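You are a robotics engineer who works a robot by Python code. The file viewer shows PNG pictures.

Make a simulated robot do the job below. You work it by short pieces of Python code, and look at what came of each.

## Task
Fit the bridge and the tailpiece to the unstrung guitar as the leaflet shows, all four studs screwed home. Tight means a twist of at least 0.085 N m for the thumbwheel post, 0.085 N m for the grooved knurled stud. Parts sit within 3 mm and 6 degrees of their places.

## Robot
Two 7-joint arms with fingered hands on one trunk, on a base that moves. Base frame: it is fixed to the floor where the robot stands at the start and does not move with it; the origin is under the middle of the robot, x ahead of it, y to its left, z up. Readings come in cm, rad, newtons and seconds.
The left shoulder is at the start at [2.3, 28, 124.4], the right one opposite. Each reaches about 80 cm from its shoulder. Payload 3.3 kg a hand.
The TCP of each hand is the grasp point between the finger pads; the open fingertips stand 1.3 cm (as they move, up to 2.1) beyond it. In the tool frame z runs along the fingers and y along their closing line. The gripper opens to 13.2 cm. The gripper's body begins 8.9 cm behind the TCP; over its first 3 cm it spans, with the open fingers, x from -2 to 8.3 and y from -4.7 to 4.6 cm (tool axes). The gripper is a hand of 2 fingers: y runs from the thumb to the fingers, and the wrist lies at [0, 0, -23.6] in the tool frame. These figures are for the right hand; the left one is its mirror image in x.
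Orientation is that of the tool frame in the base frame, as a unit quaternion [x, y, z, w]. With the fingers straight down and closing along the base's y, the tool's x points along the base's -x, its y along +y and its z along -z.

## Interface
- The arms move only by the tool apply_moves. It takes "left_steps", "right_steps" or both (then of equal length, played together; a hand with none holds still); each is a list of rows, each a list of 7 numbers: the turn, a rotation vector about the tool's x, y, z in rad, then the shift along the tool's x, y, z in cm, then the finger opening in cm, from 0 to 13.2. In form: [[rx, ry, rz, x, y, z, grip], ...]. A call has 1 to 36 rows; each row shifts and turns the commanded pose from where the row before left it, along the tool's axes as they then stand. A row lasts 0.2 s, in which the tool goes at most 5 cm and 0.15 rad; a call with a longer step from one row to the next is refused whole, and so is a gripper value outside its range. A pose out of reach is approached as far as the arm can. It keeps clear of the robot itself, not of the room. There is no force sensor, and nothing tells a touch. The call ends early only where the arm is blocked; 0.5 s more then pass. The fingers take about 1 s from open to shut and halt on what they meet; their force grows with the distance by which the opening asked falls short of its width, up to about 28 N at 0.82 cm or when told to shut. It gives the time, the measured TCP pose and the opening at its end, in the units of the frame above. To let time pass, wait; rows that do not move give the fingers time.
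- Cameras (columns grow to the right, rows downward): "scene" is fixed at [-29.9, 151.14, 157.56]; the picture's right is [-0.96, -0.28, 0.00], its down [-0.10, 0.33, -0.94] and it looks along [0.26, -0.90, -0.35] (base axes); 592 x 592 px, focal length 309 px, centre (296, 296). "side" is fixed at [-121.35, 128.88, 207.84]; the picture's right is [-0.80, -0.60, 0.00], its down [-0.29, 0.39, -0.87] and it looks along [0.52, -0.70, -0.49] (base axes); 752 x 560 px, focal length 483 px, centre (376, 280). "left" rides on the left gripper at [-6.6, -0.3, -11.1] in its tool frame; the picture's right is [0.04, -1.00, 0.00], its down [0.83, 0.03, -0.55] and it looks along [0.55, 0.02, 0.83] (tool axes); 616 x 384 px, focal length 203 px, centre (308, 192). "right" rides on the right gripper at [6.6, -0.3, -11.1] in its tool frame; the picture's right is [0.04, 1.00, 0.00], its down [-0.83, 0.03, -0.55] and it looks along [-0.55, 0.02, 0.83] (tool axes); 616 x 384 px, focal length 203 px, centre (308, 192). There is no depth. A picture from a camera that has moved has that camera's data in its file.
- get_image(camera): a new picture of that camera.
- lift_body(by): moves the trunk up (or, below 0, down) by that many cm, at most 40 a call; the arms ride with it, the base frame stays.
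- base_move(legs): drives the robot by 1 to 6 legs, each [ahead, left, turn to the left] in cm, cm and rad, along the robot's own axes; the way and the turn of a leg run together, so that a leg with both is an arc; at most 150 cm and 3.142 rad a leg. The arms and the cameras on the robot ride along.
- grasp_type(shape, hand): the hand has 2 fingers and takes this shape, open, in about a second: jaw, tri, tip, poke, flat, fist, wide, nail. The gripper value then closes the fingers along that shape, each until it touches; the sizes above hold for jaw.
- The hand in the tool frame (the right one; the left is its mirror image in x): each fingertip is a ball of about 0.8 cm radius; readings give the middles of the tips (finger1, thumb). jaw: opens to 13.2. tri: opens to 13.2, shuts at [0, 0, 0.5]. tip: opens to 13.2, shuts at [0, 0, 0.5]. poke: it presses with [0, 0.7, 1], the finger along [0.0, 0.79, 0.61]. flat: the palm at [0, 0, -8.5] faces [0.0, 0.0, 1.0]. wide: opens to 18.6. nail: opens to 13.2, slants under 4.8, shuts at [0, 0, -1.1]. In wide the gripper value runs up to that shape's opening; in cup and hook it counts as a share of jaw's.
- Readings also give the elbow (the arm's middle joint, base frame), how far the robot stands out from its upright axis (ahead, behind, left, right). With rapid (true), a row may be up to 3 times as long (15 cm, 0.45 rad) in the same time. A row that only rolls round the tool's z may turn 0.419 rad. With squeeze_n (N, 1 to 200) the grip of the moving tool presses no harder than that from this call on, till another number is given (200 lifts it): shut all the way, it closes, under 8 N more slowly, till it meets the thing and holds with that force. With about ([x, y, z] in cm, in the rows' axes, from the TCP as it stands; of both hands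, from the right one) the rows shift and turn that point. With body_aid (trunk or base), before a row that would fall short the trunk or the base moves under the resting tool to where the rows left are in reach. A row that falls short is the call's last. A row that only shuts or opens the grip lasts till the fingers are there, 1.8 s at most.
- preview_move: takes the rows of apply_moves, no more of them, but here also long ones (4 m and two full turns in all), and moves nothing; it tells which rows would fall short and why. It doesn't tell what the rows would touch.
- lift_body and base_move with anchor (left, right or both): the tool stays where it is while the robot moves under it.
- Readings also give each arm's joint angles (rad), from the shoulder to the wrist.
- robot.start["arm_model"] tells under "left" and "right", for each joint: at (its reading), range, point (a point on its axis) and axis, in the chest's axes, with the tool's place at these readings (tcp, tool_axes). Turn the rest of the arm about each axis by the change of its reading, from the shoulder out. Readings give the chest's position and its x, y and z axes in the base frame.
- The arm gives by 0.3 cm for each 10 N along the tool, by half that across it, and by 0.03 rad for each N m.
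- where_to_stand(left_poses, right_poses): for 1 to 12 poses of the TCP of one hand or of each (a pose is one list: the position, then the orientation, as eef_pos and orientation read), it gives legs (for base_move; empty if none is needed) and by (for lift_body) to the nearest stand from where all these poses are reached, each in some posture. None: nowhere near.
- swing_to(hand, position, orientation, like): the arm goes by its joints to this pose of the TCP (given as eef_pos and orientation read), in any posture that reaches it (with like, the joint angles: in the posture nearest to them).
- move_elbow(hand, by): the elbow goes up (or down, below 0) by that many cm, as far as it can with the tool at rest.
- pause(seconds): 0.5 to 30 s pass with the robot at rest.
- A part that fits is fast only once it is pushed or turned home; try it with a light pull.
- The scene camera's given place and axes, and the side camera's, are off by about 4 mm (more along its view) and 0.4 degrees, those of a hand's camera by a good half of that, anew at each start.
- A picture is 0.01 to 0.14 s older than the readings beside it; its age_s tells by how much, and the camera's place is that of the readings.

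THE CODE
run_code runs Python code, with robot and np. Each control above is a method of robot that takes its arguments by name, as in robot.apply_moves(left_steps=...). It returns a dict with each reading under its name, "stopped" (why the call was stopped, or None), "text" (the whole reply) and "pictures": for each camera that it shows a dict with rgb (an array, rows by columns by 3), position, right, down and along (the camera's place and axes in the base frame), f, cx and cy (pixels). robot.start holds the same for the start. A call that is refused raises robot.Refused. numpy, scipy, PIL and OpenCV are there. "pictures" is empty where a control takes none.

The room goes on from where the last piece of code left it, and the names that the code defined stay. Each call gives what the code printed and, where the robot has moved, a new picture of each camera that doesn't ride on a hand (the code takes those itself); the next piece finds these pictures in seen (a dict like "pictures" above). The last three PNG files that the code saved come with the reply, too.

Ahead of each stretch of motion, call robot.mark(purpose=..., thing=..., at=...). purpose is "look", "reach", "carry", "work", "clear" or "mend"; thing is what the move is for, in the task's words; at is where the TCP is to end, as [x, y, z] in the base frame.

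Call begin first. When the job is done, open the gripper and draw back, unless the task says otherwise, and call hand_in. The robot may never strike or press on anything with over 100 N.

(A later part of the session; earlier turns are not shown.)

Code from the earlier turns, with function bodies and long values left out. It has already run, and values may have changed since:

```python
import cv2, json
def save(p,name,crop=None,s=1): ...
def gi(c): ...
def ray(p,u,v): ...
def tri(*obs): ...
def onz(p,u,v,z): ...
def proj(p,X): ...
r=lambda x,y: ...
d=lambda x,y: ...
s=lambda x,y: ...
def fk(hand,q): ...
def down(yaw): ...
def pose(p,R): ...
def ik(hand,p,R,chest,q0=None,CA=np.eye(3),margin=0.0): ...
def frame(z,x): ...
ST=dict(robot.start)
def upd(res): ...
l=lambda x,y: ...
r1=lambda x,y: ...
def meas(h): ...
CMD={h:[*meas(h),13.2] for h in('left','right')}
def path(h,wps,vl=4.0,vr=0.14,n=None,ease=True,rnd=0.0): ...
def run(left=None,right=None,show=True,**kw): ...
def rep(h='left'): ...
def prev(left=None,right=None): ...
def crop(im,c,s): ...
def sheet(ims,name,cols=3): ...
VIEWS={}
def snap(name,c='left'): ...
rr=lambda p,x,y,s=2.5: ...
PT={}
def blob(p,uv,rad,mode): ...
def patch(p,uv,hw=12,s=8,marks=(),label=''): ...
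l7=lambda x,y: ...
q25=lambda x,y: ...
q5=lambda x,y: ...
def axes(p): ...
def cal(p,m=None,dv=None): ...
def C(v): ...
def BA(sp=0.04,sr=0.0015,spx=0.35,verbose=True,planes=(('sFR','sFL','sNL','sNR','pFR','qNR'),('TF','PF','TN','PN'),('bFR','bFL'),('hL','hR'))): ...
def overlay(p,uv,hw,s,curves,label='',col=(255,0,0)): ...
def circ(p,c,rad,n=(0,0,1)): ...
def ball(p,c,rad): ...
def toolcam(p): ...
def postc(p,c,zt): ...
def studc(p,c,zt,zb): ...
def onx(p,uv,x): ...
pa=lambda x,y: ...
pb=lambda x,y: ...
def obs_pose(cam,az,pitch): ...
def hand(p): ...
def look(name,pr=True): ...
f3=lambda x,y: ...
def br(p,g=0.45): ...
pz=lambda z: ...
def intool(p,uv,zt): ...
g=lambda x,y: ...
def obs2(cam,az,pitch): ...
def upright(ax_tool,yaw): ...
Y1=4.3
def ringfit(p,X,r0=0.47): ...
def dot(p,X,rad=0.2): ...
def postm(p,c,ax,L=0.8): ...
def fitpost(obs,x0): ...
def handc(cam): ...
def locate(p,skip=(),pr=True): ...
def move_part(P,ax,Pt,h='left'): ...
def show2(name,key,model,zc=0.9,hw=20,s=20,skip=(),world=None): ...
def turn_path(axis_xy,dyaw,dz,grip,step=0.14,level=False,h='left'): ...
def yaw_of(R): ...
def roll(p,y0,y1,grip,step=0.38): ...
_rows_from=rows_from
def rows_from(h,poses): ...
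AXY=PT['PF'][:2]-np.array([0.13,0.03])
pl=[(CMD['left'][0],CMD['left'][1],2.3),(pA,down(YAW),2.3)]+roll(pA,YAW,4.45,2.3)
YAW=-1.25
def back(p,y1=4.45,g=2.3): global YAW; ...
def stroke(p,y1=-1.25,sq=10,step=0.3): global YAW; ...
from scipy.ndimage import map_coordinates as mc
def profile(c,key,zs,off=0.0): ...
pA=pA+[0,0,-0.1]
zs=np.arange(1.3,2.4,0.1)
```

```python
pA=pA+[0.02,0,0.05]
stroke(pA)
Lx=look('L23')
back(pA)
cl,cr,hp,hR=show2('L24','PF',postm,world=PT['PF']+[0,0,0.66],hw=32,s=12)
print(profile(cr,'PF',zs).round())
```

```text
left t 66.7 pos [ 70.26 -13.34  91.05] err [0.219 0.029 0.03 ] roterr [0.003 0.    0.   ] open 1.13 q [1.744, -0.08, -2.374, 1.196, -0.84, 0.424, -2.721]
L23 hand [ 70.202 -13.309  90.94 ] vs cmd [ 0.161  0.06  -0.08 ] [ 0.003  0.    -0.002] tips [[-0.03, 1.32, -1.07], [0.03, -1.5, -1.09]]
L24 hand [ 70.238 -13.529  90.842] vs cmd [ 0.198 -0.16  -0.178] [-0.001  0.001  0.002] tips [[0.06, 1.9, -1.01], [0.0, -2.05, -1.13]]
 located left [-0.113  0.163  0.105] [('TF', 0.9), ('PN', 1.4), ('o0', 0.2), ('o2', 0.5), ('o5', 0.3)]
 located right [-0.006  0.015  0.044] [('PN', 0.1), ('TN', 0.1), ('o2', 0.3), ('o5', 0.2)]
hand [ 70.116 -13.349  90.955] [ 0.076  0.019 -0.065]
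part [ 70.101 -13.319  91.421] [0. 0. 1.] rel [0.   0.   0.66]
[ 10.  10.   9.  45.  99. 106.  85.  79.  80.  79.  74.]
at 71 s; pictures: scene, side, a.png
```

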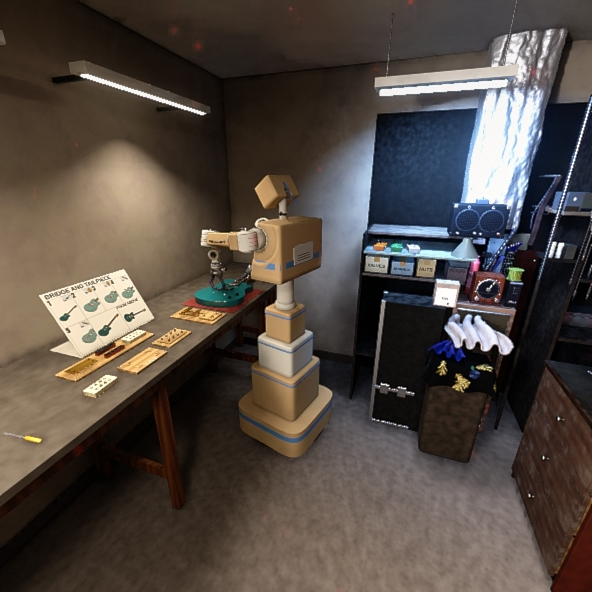

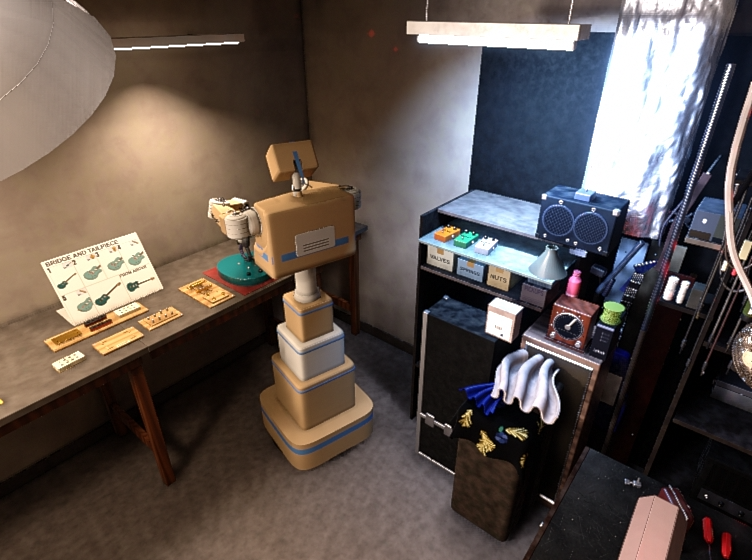

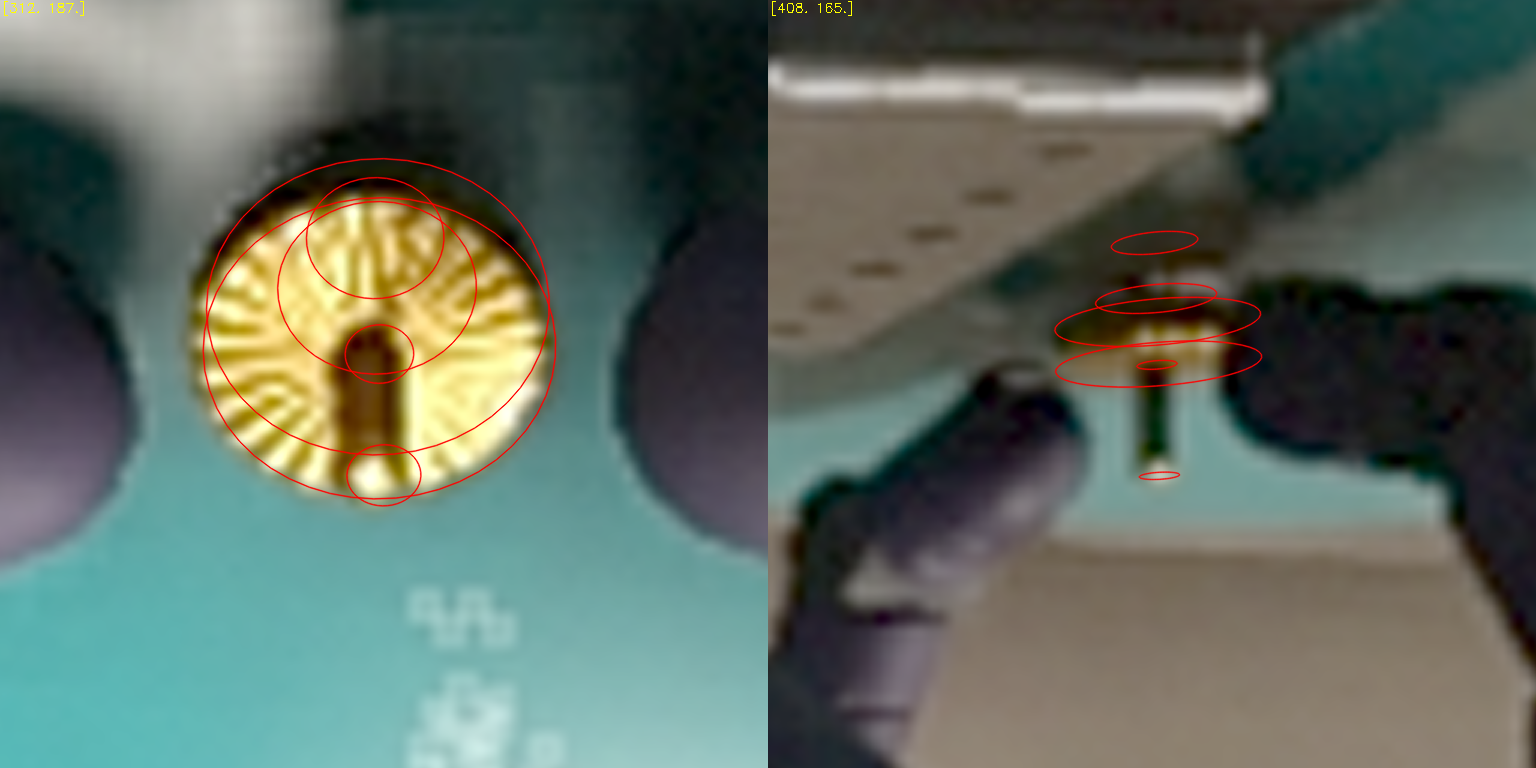

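```python
pA=pA+[-0.03,0,0.0]
stroke(pA)
Lx=look('L25')
back(pA)
cl,cr,hp,hR=show2('L26','PF',postm,world=PT['PF']+[0,0,0.54],hw=32,s=12)
print(profile(cr,'PF',zs).round())
```

```text
left t 76.6 pos [ 70.08 -13.23  90.97] err [ 0.069  0.139 -0.05 ] roterr [-0.006 -0.005  0.002] open 1.11 q [1.742, -0.065, -2.358, 1.215, -0.843, 0.4, -2.719]
L25 hand [ 70.206 -13.307  90.984] vs cmd [ 0.195  0.061 -0.036] [-0.004 -0.004  0.001] tips [[-0.05, 1.37, -1.06], [0.03, -1.48, -1.14]]
L26 hand [ 70.114 -13.434  90.96 ] vs cmd [ 0.104 -0.065 -0.06 ] [-0.003 -0.004  0.009] tips [[-0.04, 2.04, -1.09], [0.03, -2.0, -1.13]]
 located left [-0.105  0.113  0.073] [('TF', 0.1), ('PN', 0.1), ('o0', 0.3), ('o2', 0.3), ('o5', 0.2)]
 located right [-0.016  0.03   0.041] [('PN', 0.2), ('TN', 0.3), ('o2', 0.2), ('o5', 0.3)]
hand [ 70.002 -13.312  91.037] [-0.009  0.057  0.017]
part [ 70.101 -13.319  91.301] [0. 0. 1.] rel [0.   0.   0.54]
[12. 12. 18. 42. 68. 88. 97. 97. 94. 95. 89.]
at 81 s; pictures: scene, side, a.png
```

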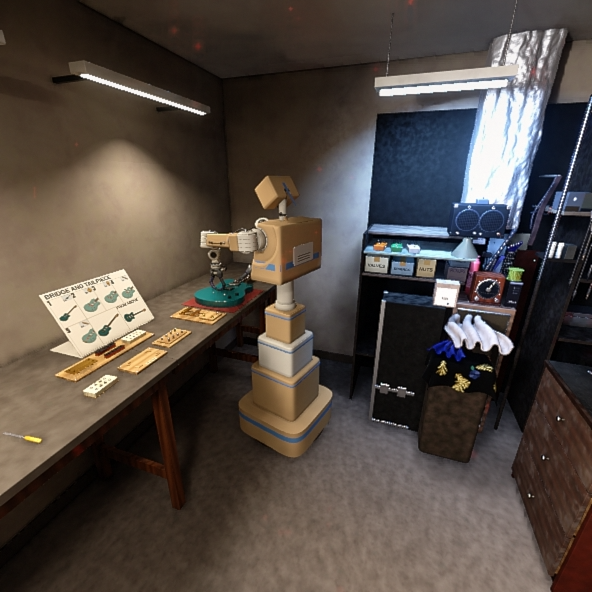

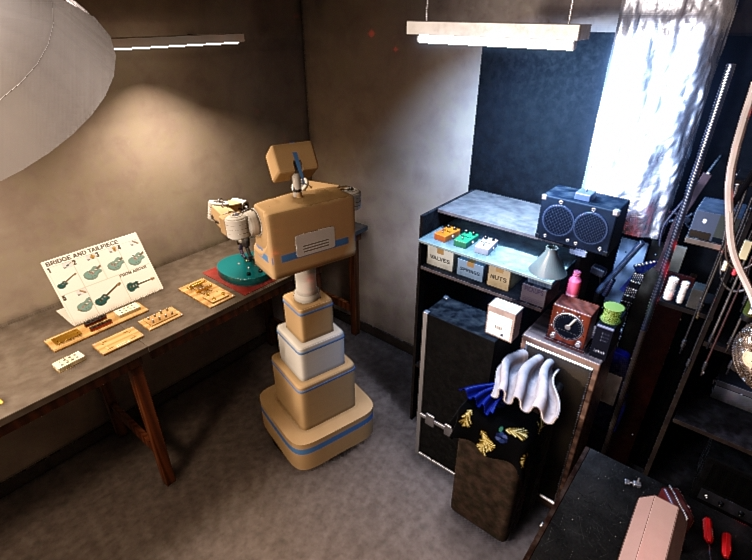

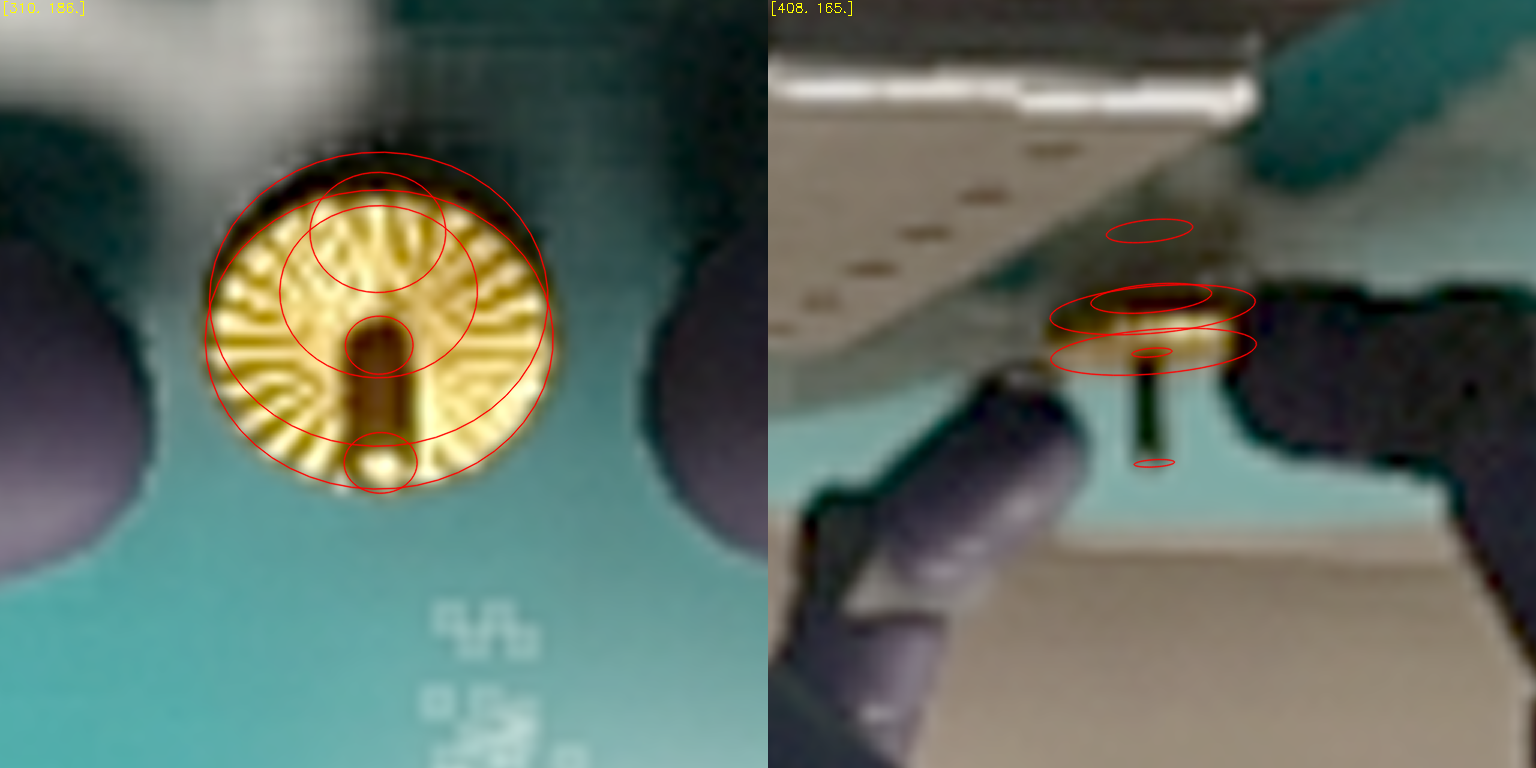

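```python
pA=pA+[0.03,-0.02,-0.14]
run(left=[(pA,down(YAW),2.3)],show=False)
run(left=[(pA,down(YAW),0)],squeeze_n=16)
G0=look('G0')
run(left=roll(pA,YAW,1.5,0,step=0.3));YAW=1.5
G1=look('G1')
hp,hR=handc(locate(G1,skip=['PF']));print(hp)
def grips(ps,name='a.png'): sheet([patch(br(p,0.5),np.array([311,190]),50,8)[150:650] for p in ps],name,2)
grips([G0,G1])
```

```text
left t 82.9 pos [ 70.18 -13.39  90.92] err [ 0.139 -0.001  0.04 ] roterr [-0.002 -0.004  0.009] open 1.24 q [1.511, 0.021, -1.826, 1.014, -1.311, 0.07, 2.627]
G0 hand [ 70.194 -13.4    90.885] vs cmd [ 0.153 -0.011  0.005] [-0.002 -0.004  0.006] tips [[0.02, 1.29, -1.12], [0.04, -1.59, -1.18]]
left t 85.6 pos [ 70.02 -13.45  90.9 ] err [-0.021 -0.061  0.02 ] roterr [-0.006  0.     0.01 ] open 0.96 q [1.672, -0.033, -2.21, 1.147, -1.0, 0.335, -0.082]
G1 hand [ 70.225 -13.461  90.876] vs cmd [ 0.184 -0.072 -0.004] [-0.005  0.001  0.007] tips [[0.05, 1.33, -1.0], [0.03, -1.49, -1.11]]
 located left [-0.151 -0.035  0.089] [('TF', 0.3), ('PN', 0.4), ('TN', 0.7), ('o0', 0.4), ('o2', 0.3), ('o5', 0.2)]
[ 70.071 -13.493  90.963]
at 86 s; pictures: scene, side, a.png
```

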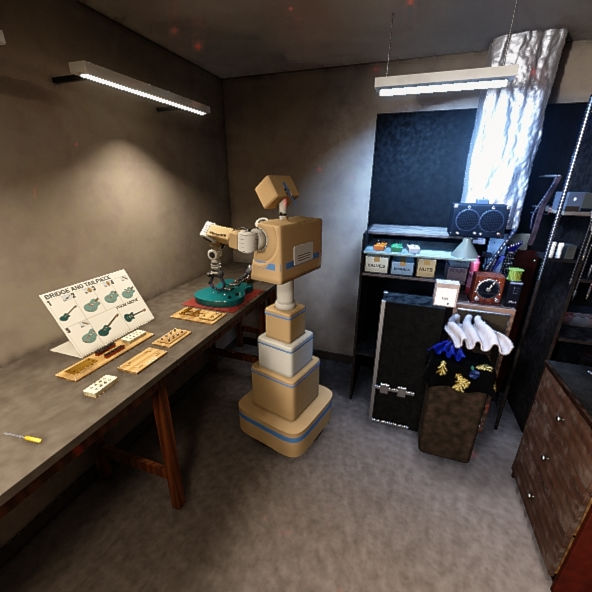

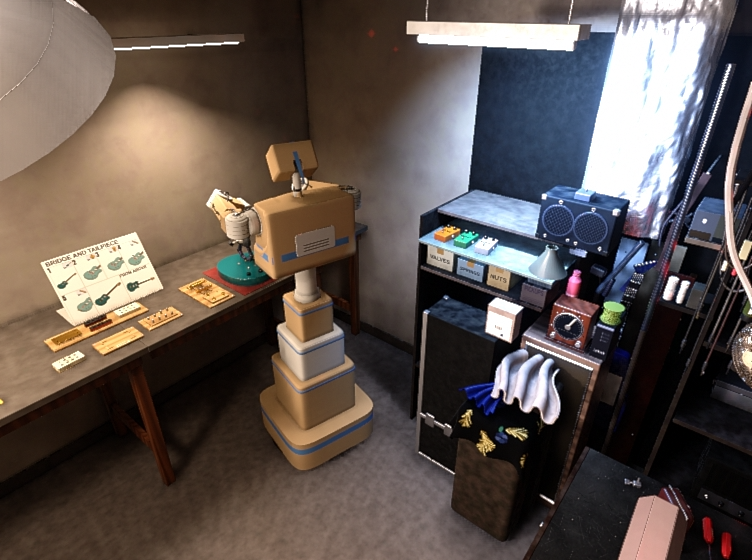

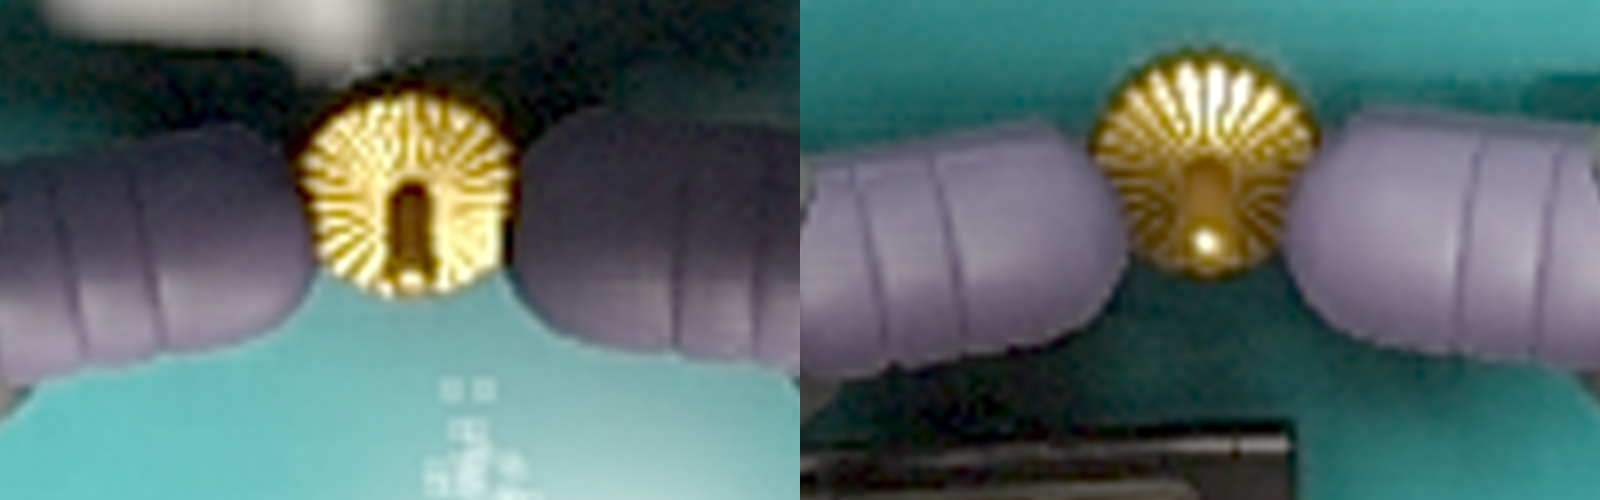

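```python
def unwrap(c,cen,rs,n=360):
    a=np.linspace(0,2*np.pi,n,endpoint=False);g_=c['rgb'][...,:2].astype(float).mean(2);out=[]
    for r_ in rs:
        P=np.array(cen)+np.c_[r_*np.cos(a),r_*np.sin(a),0*a]-c['position'];z=P@c['along']
        out.append(mc(g_,[c['cy']+c['f']*(P@c['down'])/z-0.5,c['cx']+c['f']*(P@c['right'])/z-0.5],order=3))
    return np.array(out)
ims=[]
for v,z in(('L20',0.88),('L22',0.77),('L24',0.65),('L26',0.54),('G0',0.54),('G1',0.48)):
    c=locate(VIEWS[v],skip=['PF'],pr=False);U=unwrap(c,PT['PF']+[0,0,z],np.linspace(0.3,0.95,27))
    ims.append(cv2.resize(np.repeat(np.clip(U,0,255).astype(np.uint8)[...,None],3,2),(1440,108)))
    s_=U[14:21].mean(0);F=np.fft.rfft(s_-s_.mean());k=20+np.argsort(-abs(F[20:60]))[:3];print(v,k,abs(F[k]).round(),np.angle(F[k]).round(2))
sheet(ims,'a.png',1)
```

```text
L20 [24 26 25] [5884. 4041. 2316.] [1.98 1.39 1.57]
L22 [24 26 25] [6519. 2724. 1817.] [-1.14 -1.18 -1.69]
L24 [25 26 24] [3960. 3588. 2475.] [-2.01 -3.   -3.14]
L26 [24 23 25] [6409. 3170. 2924.] [-0.95 -2.05 -2.29]
G0 [24 25 26] [4258. 3044. 2837.] [-0.85 -2.14 -1.18]
G1 [23 24 22] [3740. 3428. 2563.] [ 0.43 -0.96  1.74]
at 86 s; pictures: a.png
```

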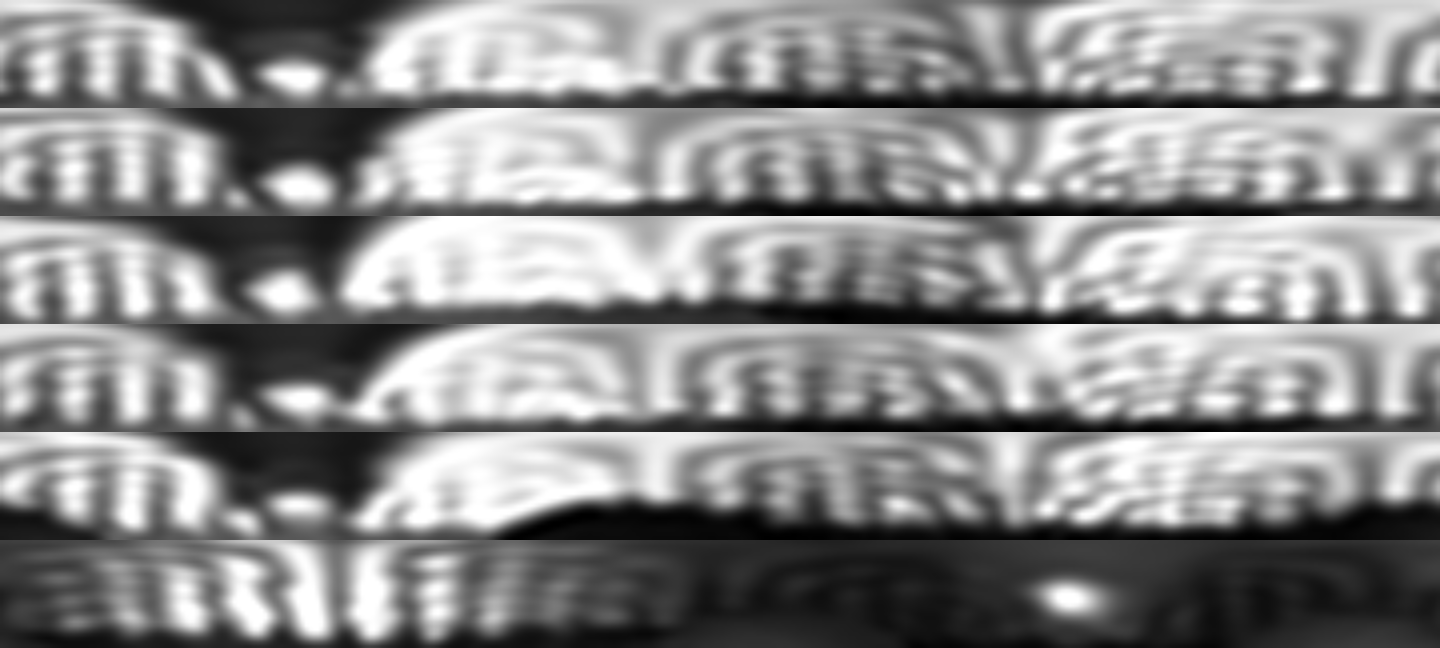

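```python
def spokes(p,key,z,r0=0.55,r1=0.8,N=24):
    c=locate(p,skip=[key],pr=False);U=unwrap(c,PT[key]+[0,0,z],np.linspace(r0,r1,8));s_=U.mean(0)
    from scipy.ndimage import gaussian_filter1d as gf
    hp_=s_-gf(s_,8,mode='wrap');return gf((hp_*np.exp(-1j*N*np.radians(np.arange(360)))).real,12,mode='wrap')+1j*gf((hp_*np.exp(-1j*N*np.radians(np.arange(360)))).imag,12,mode='wrap'),U
def follow(p,q,key,z,r0=0.55,r1=0.8,N=24):
    a,Ua=spokes(p,key,z,r0,r1,N);b,Ub=spokes(q,key,z,r0,r1,N);x=(b*np.conj(a)).sum()
    dy=(hand(q)[1]*hand(p)[1].inv()).as_rotvec()[2]
    print('hand turned %.3f, wheel turned %.3f (mod %.3f), coherence %.2f'%(dy,-np.angle(x)/N,2*np.pi/N,abs(x)/(abs(a)*abs(b)).sum()))
    return [cv2.resize(np.repeat(np.clip(U,0,255).astype(np.uint8)[...,None],3,2),(1440,60)) for U in(Ua,Ub)]
pA=pA+[0,0.05,-0.08]
run(left=[(pA,down(YAW-0.1),0)]);YAW-=0.1
G2=look('G2')
sheet(follow(G1,G2,'PF',0.48),'b.png',1);grips([G1,G2])
```

```text
left t 86.1 pos [ 70.01 -13.41  90.9 ] err [-0.031 -0.071  0.1  ] roterr [-0.005 -0.004  0.009] open 0.97 q [1.681, -0.035, -2.229, 1.161, -0.981, 0.339, -0.166]
G2 hand [ 70.178 -13.43   90.815] vs cmd [ 0.137 -0.091  0.015] [-0.005 -0.003  0.006] tips [[0.05, 1.33, -1.0], [0.03, -1.49, -1.11]]
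hand turned -0.101, wheel turned -0.011 (mod 0.262), coherence 0.98
at 86 s; pictures: scene, side, b.png, a.png
```

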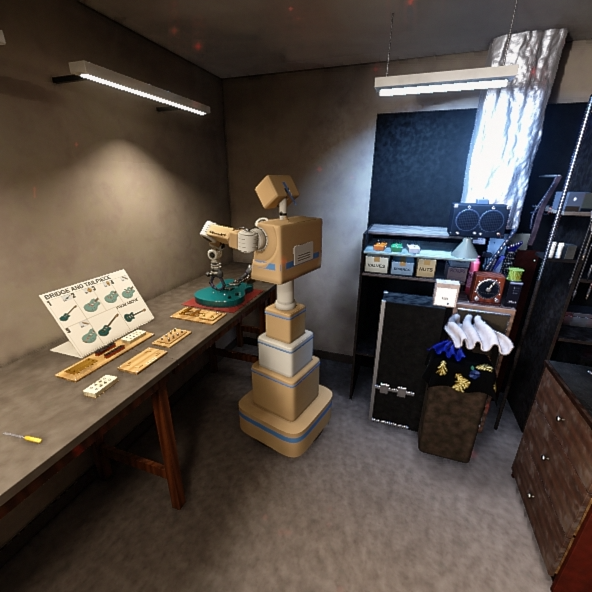

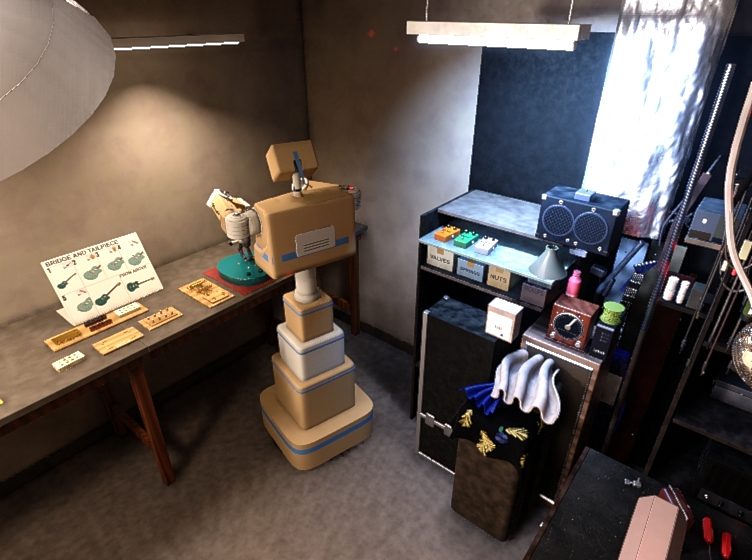

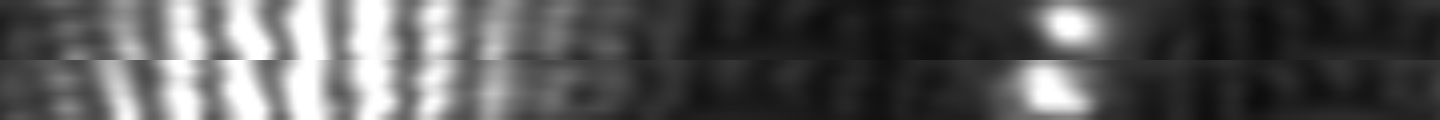

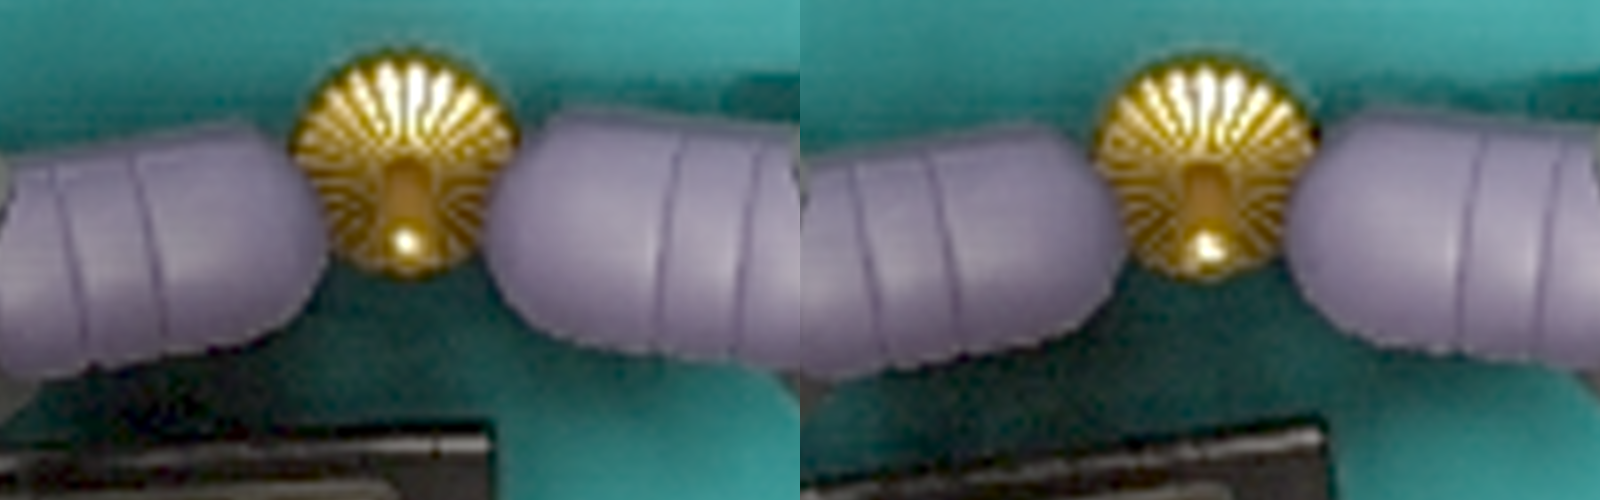

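```python
pA=pA+[0.0,0.08,-0.1]
run(left=[(CMD['left'][0],down(YAW),2.0),(pA,down(YAW+0.14),2.0),(pA,down(YAW+0.28),2.0)]);YAW+=0.28
cl,cr,hp,hR=show2('L27','PF',postm,world=PT['PF']+[0,0,0.48],hw=32,s=12)
_=follow(G2,VIEWS['L27'],'PF',0.48)
```

```text
left t 87.7 pos [ 70.17 -13.25  90.83] err [0.129 0.009 0.13 ] roterr [-0.006 -0.     0.007] open 1.89 q [1.648, -0.017, -2.159, 1.136, -1.045, 0.297, 0.063]
L27 hand [ 70.101 -13.185  90.687] vs cmd [ 0.06   0.073 -0.013] [-0.006 -0.002  0.008] tips [[0.0, 1.8, -1.0], [-0.04, -1.86, -1.11]]
 located left [-0.034 -0.101  0.049] [('TF', 0.1), ('PN', 0.2), ('TN', 0.1), ('o0', 0.2), ('o2', 0.3), ('o5', 5.3)]
 located right [-0.006  0.043  0.037] [('PN', 0.4), ('TN', 0.3), ('o2', 0.2), ('o5', 0.2)]
hand [ 70.075 -13.287  90.737] [ 0.034 -0.029  0.037]
part [ 70.101 -13.319  91.241] [0. 0. 1.] rel [0.   0.   0.48]
hand turned 0.282, wheel turned 0.048 (mod 0.262), coherence 0.97
at 88 s; pictures: scene, side, a.png
```

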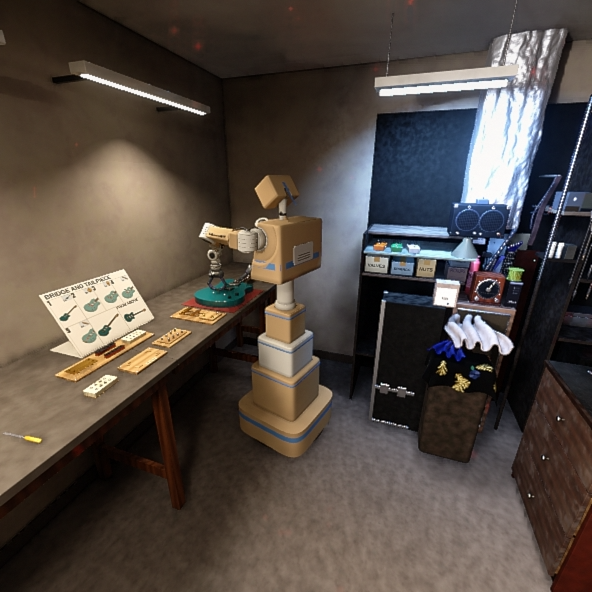

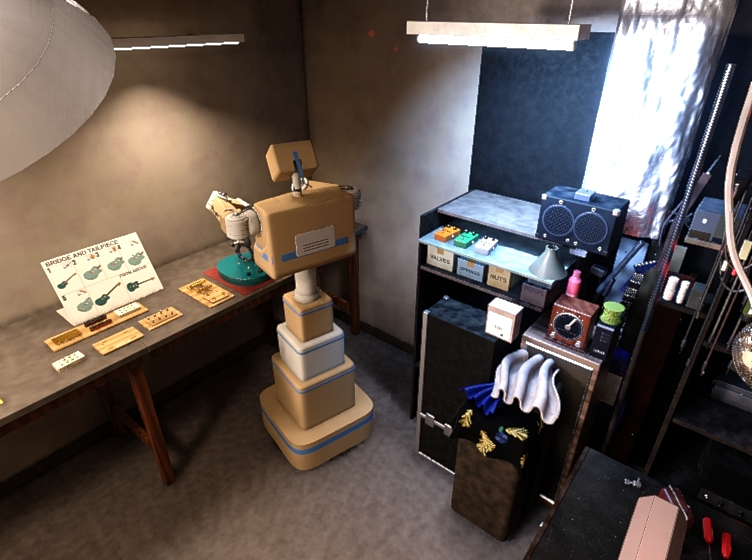

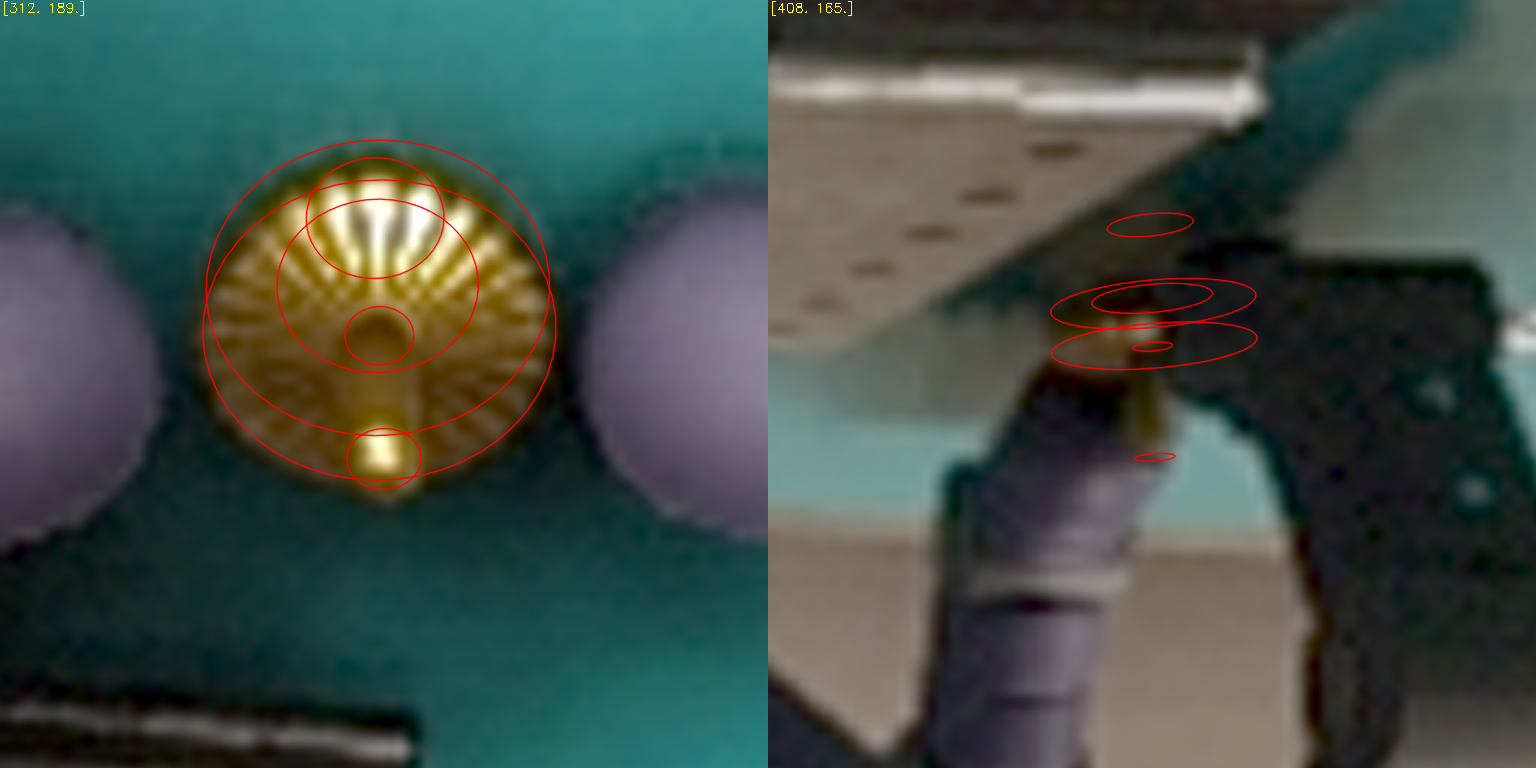

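```python
run(left=[(pA,down(YAW),0)],squeeze_n=26)
G3=look('G3');_=follow(VIEWS['L27'],G3,'PF',0.5)
prevG=G3
for d_ in (0.1,0.1,0.3):
    n=int(np.ceil(d_/0.12))
    run(left=[(pA,down(YAW-d_*(i+1)/n),0) for i in range(n)],show=False);YAW-=d_
    G4=look('G4');_=follow(prevG,G4,'PF',0.5);prevG=G4
grips([G3,G4])
```

```text
left t 88.6 pos [ 70.15 -13.24  90.85] err [0.109 0.019 0.15 ] roterr [-0.003 -0.     0.007] open 1.34 q [1.648, -0.017, -2.159, 1.136, -1.045, 0.297, 0.061]
G3 hand [ 70.083 -13.171  90.704] vs cmd [0.042 0.087 0.004] [-0.005 -0.002  0.006] tips [[0.05, 1.31, -1.16], [0.07, -1.46, -1.23]]
hand turned -0.003, wheel turned -0.048 (mod 0.262), coherence 0.96
G4 hand [ 70.151 -13.265  90.906] vs cmd [ 0.11  -0.007  0.206] [-0.006 -0.007  0.008] tips [[0.05, 1.31, -1.16], [0.07, -1.46, -1.23]]
hand turned -0.098, wheel turned -0.008 (mod 0.262), coherence 0.98
G4 hand [ 70.123 -13.334  90.825] vs cmd [ 0.082 -0.075  0.125] [-0.005 -0.006  0.004] tips [[0.05, 1.31, -1.16], [0.07, -1.46, -1.23]]
hand turned -0.104, wheel turned 0.034 (mod 0.262), coherence 0.95
G4 hand [ 70.139 -13.16   90.88 ] vs cmd [0.098 0.099 0.18 ] [-0.006 -0.001  0.007] tips [[0.05, 1.31, -1.16], [0.07, -1.46, -1.23]]
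hand turned -0.297, wheel turned -0.017 (mod 0.262), coherence 0.98
at 91 s; pictures: scene, side, a.png
```

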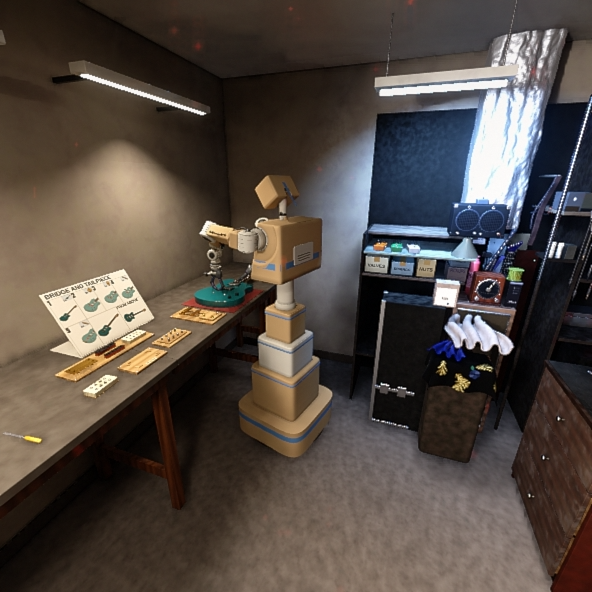

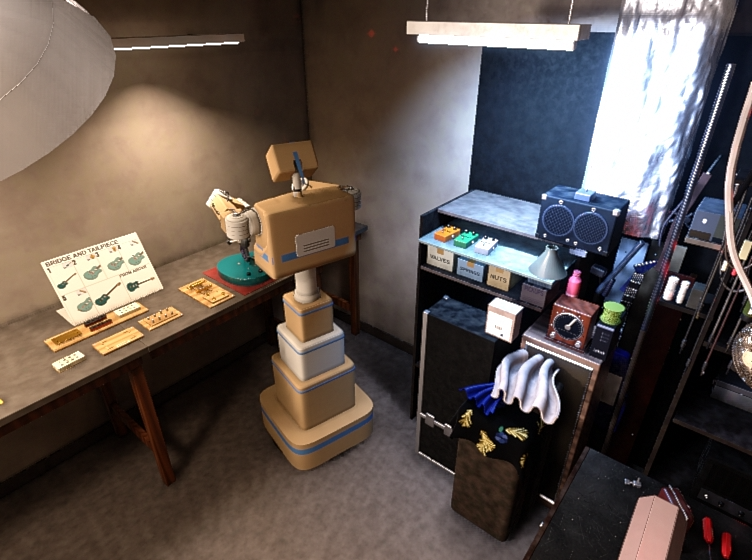

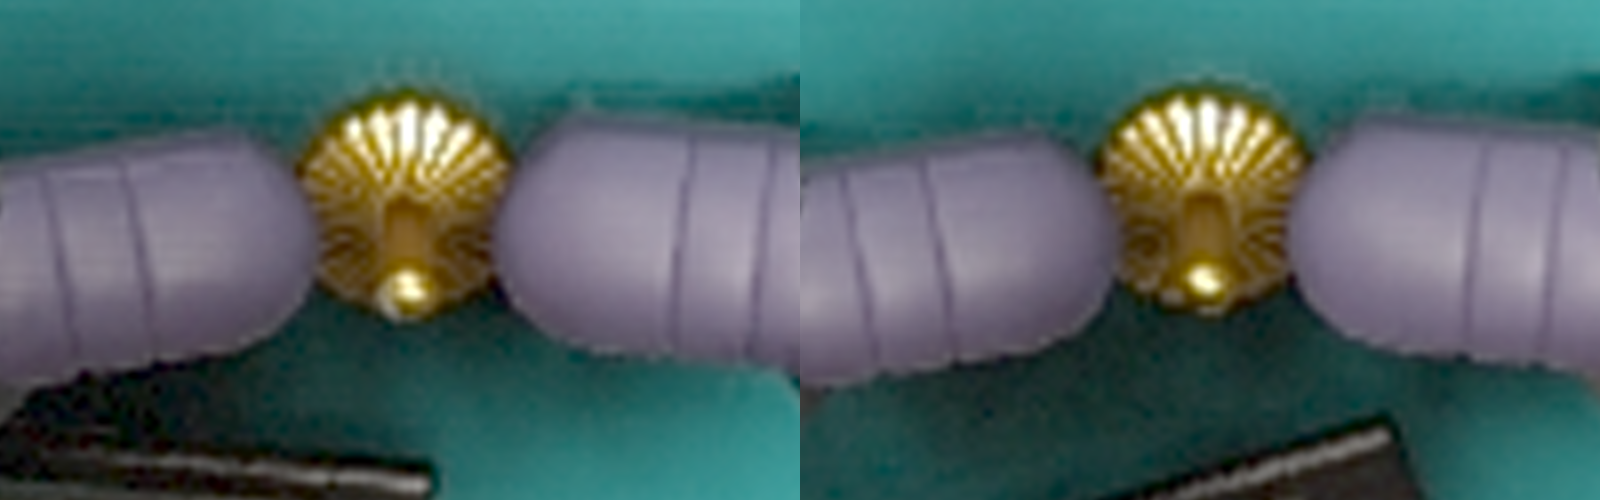

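```python
def where(name,key):
    p=look(name,pr=False);c=locate(p,skip=[key],pr=False);hp,hR=handc(c)
    print(name,'hand',hp,'vs cmd',hp-CMD['left'][0],(hR*CMD['left'][1].inv()).as_rotvec(),'tips',p['tips'],'open',ST['left_opening']);return p,c,hp,hR
_=where('G4','PF')
run(left=[(pA+[0,0,0.5],down(YAW),0)])
G5,c5,hp,hR=where('G5','PF')
grips([G4,G5])
```

```text
G4 hand [ 70.122 -13.274  90.837] vs cmd [ 0.081 -0.015  0.137] [-0.006 -0.001  0.008] tips [[0.05, 1.31, -1.16], [0.07, -1.46, -1.23]] open 1.28
left t 91.5 pos [ 70.11 -13.19  91.12] err [ 0.069  0.069 -0.08 ] roterr [-0.007  0.003  0.007] open 0.58 q [1.695, -0.03, -2.234, 1.176, -0.976, 0.347, -0.382]
G5 hand [ 70.05  -13.263  91.223] vs cmd [ 0.009 -0.004  0.023] [-0.006  0.002  0.004] tips [[0.06, 0.72, -1.28], [-0.06, -0.93, -1.4]] open 0.58
at 92 s; pictures: scene, side, a.png
```

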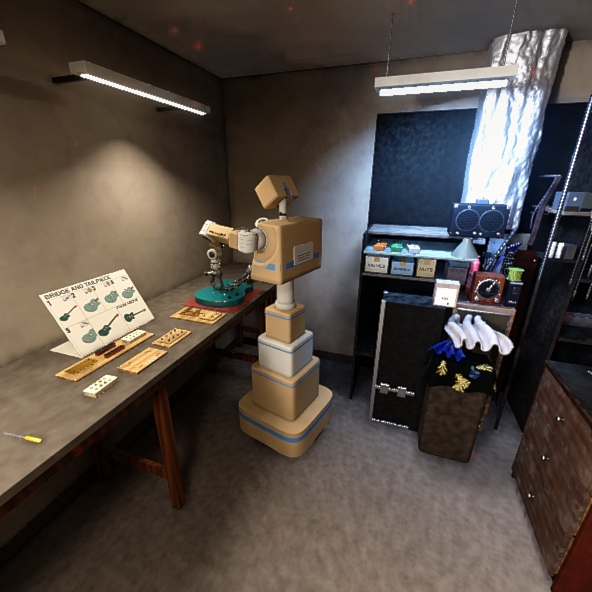

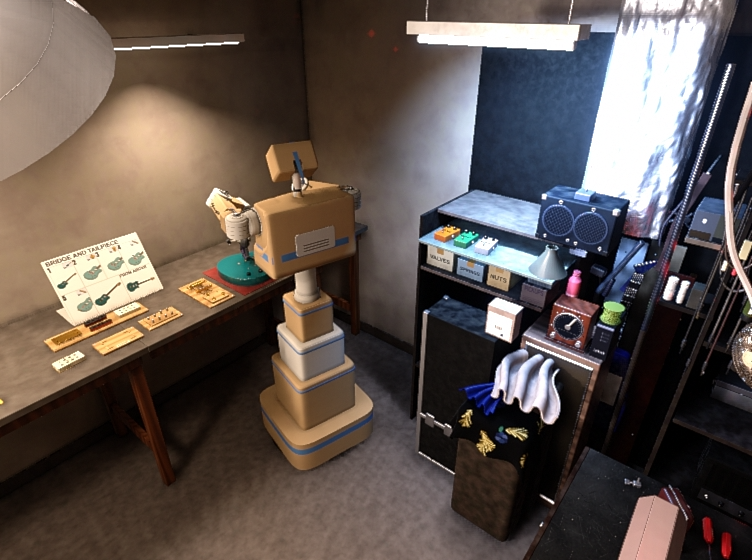

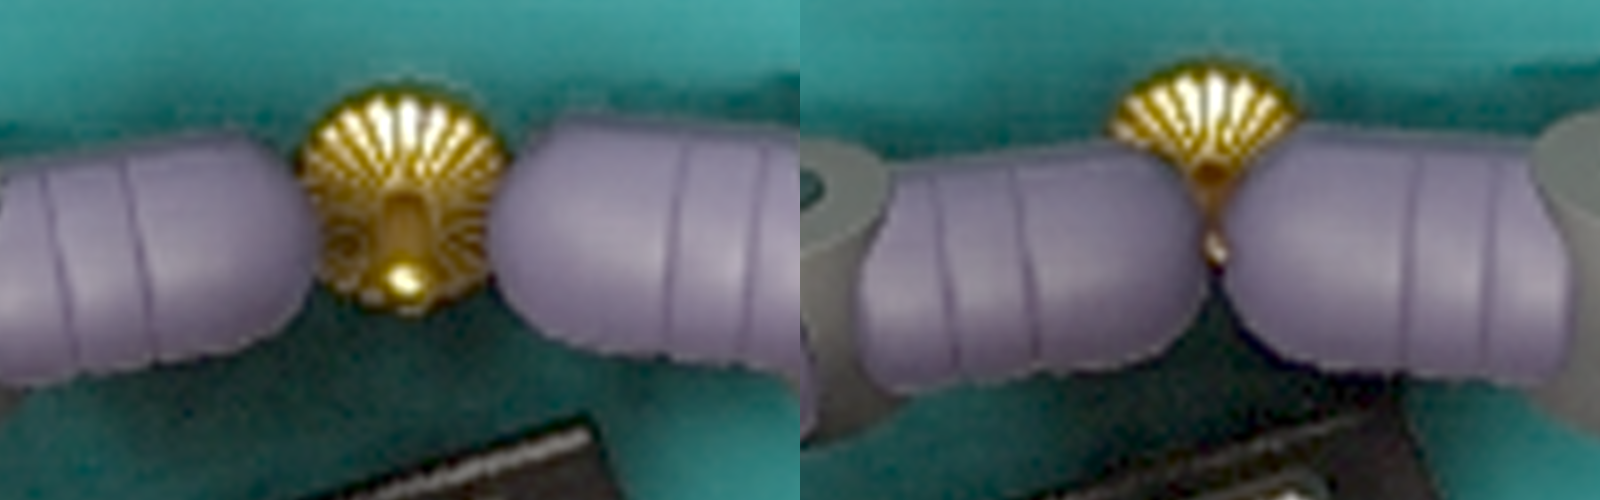

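```python
run(left=[(CMD['left'][0],down(YAW),2.0),(pA+[0,0,0.2],down(YAW+0.1),2.0),(pA+[0,0,-0.03],down(YAW+0.2),2.0)],show=False);YAW+=0.2
H0=where('H0','PF')
run(left=[(pA+[0,0,-0.03],down(YAW),0)],squeeze_n=26,show=False)
run(left=[(pA+[0,0,-0.3],down(YAW),0),(pA+[0,0,-0.55],down(YAW),0)],show=False)
H1=where('H1','PF')
run(left=[(pA+[0,0,-0.55],down(YAW-d_),0) for d_ in(0.1,0.24,0.36)],show=False);YAW-=0.36
H2=where('H2','PF')
_=follow(H0[0],H1[0],'PF',0.5);_=follow(H1[0],H2[0],'PF',0.5)
grips([H0[0],H1[0],H2[0]])
```

```text
H0 hand [ 70.142 -13.319  90.695] vs cmd [ 0.102 -0.06   0.025] [-0.004 -0.005  0.003] tips [[-0.02, 1.86, -1.14], [0.06, -1.82, -1.17]] open 1.96
H1 hand [ 70.148 -13.307  90.591] vs cmd [ 0.107 -0.048  0.441] [-0.006 -0.004  0.002] tips [[0.0, 1.35, -1.2], [0.0, -1.49, -1.24]] open 1.47
H2 hand [ 70.162 -13.298  90.421] vs cmd [ 0.121 -0.039  0.271] [-0.005 -0.003  0.004] tips [[0.0, 1.35, -1.2], [0.0, -1.49, -1.24]] open 1.48
hand turned -0.002, wheel turned -0.008 (mod 0.262), coherence 0.99
hand turned -0.358, wheel turned 0.011 (mod 0.262), coherence 0.97
at 96 s; pictures: scene, side, a.png
```

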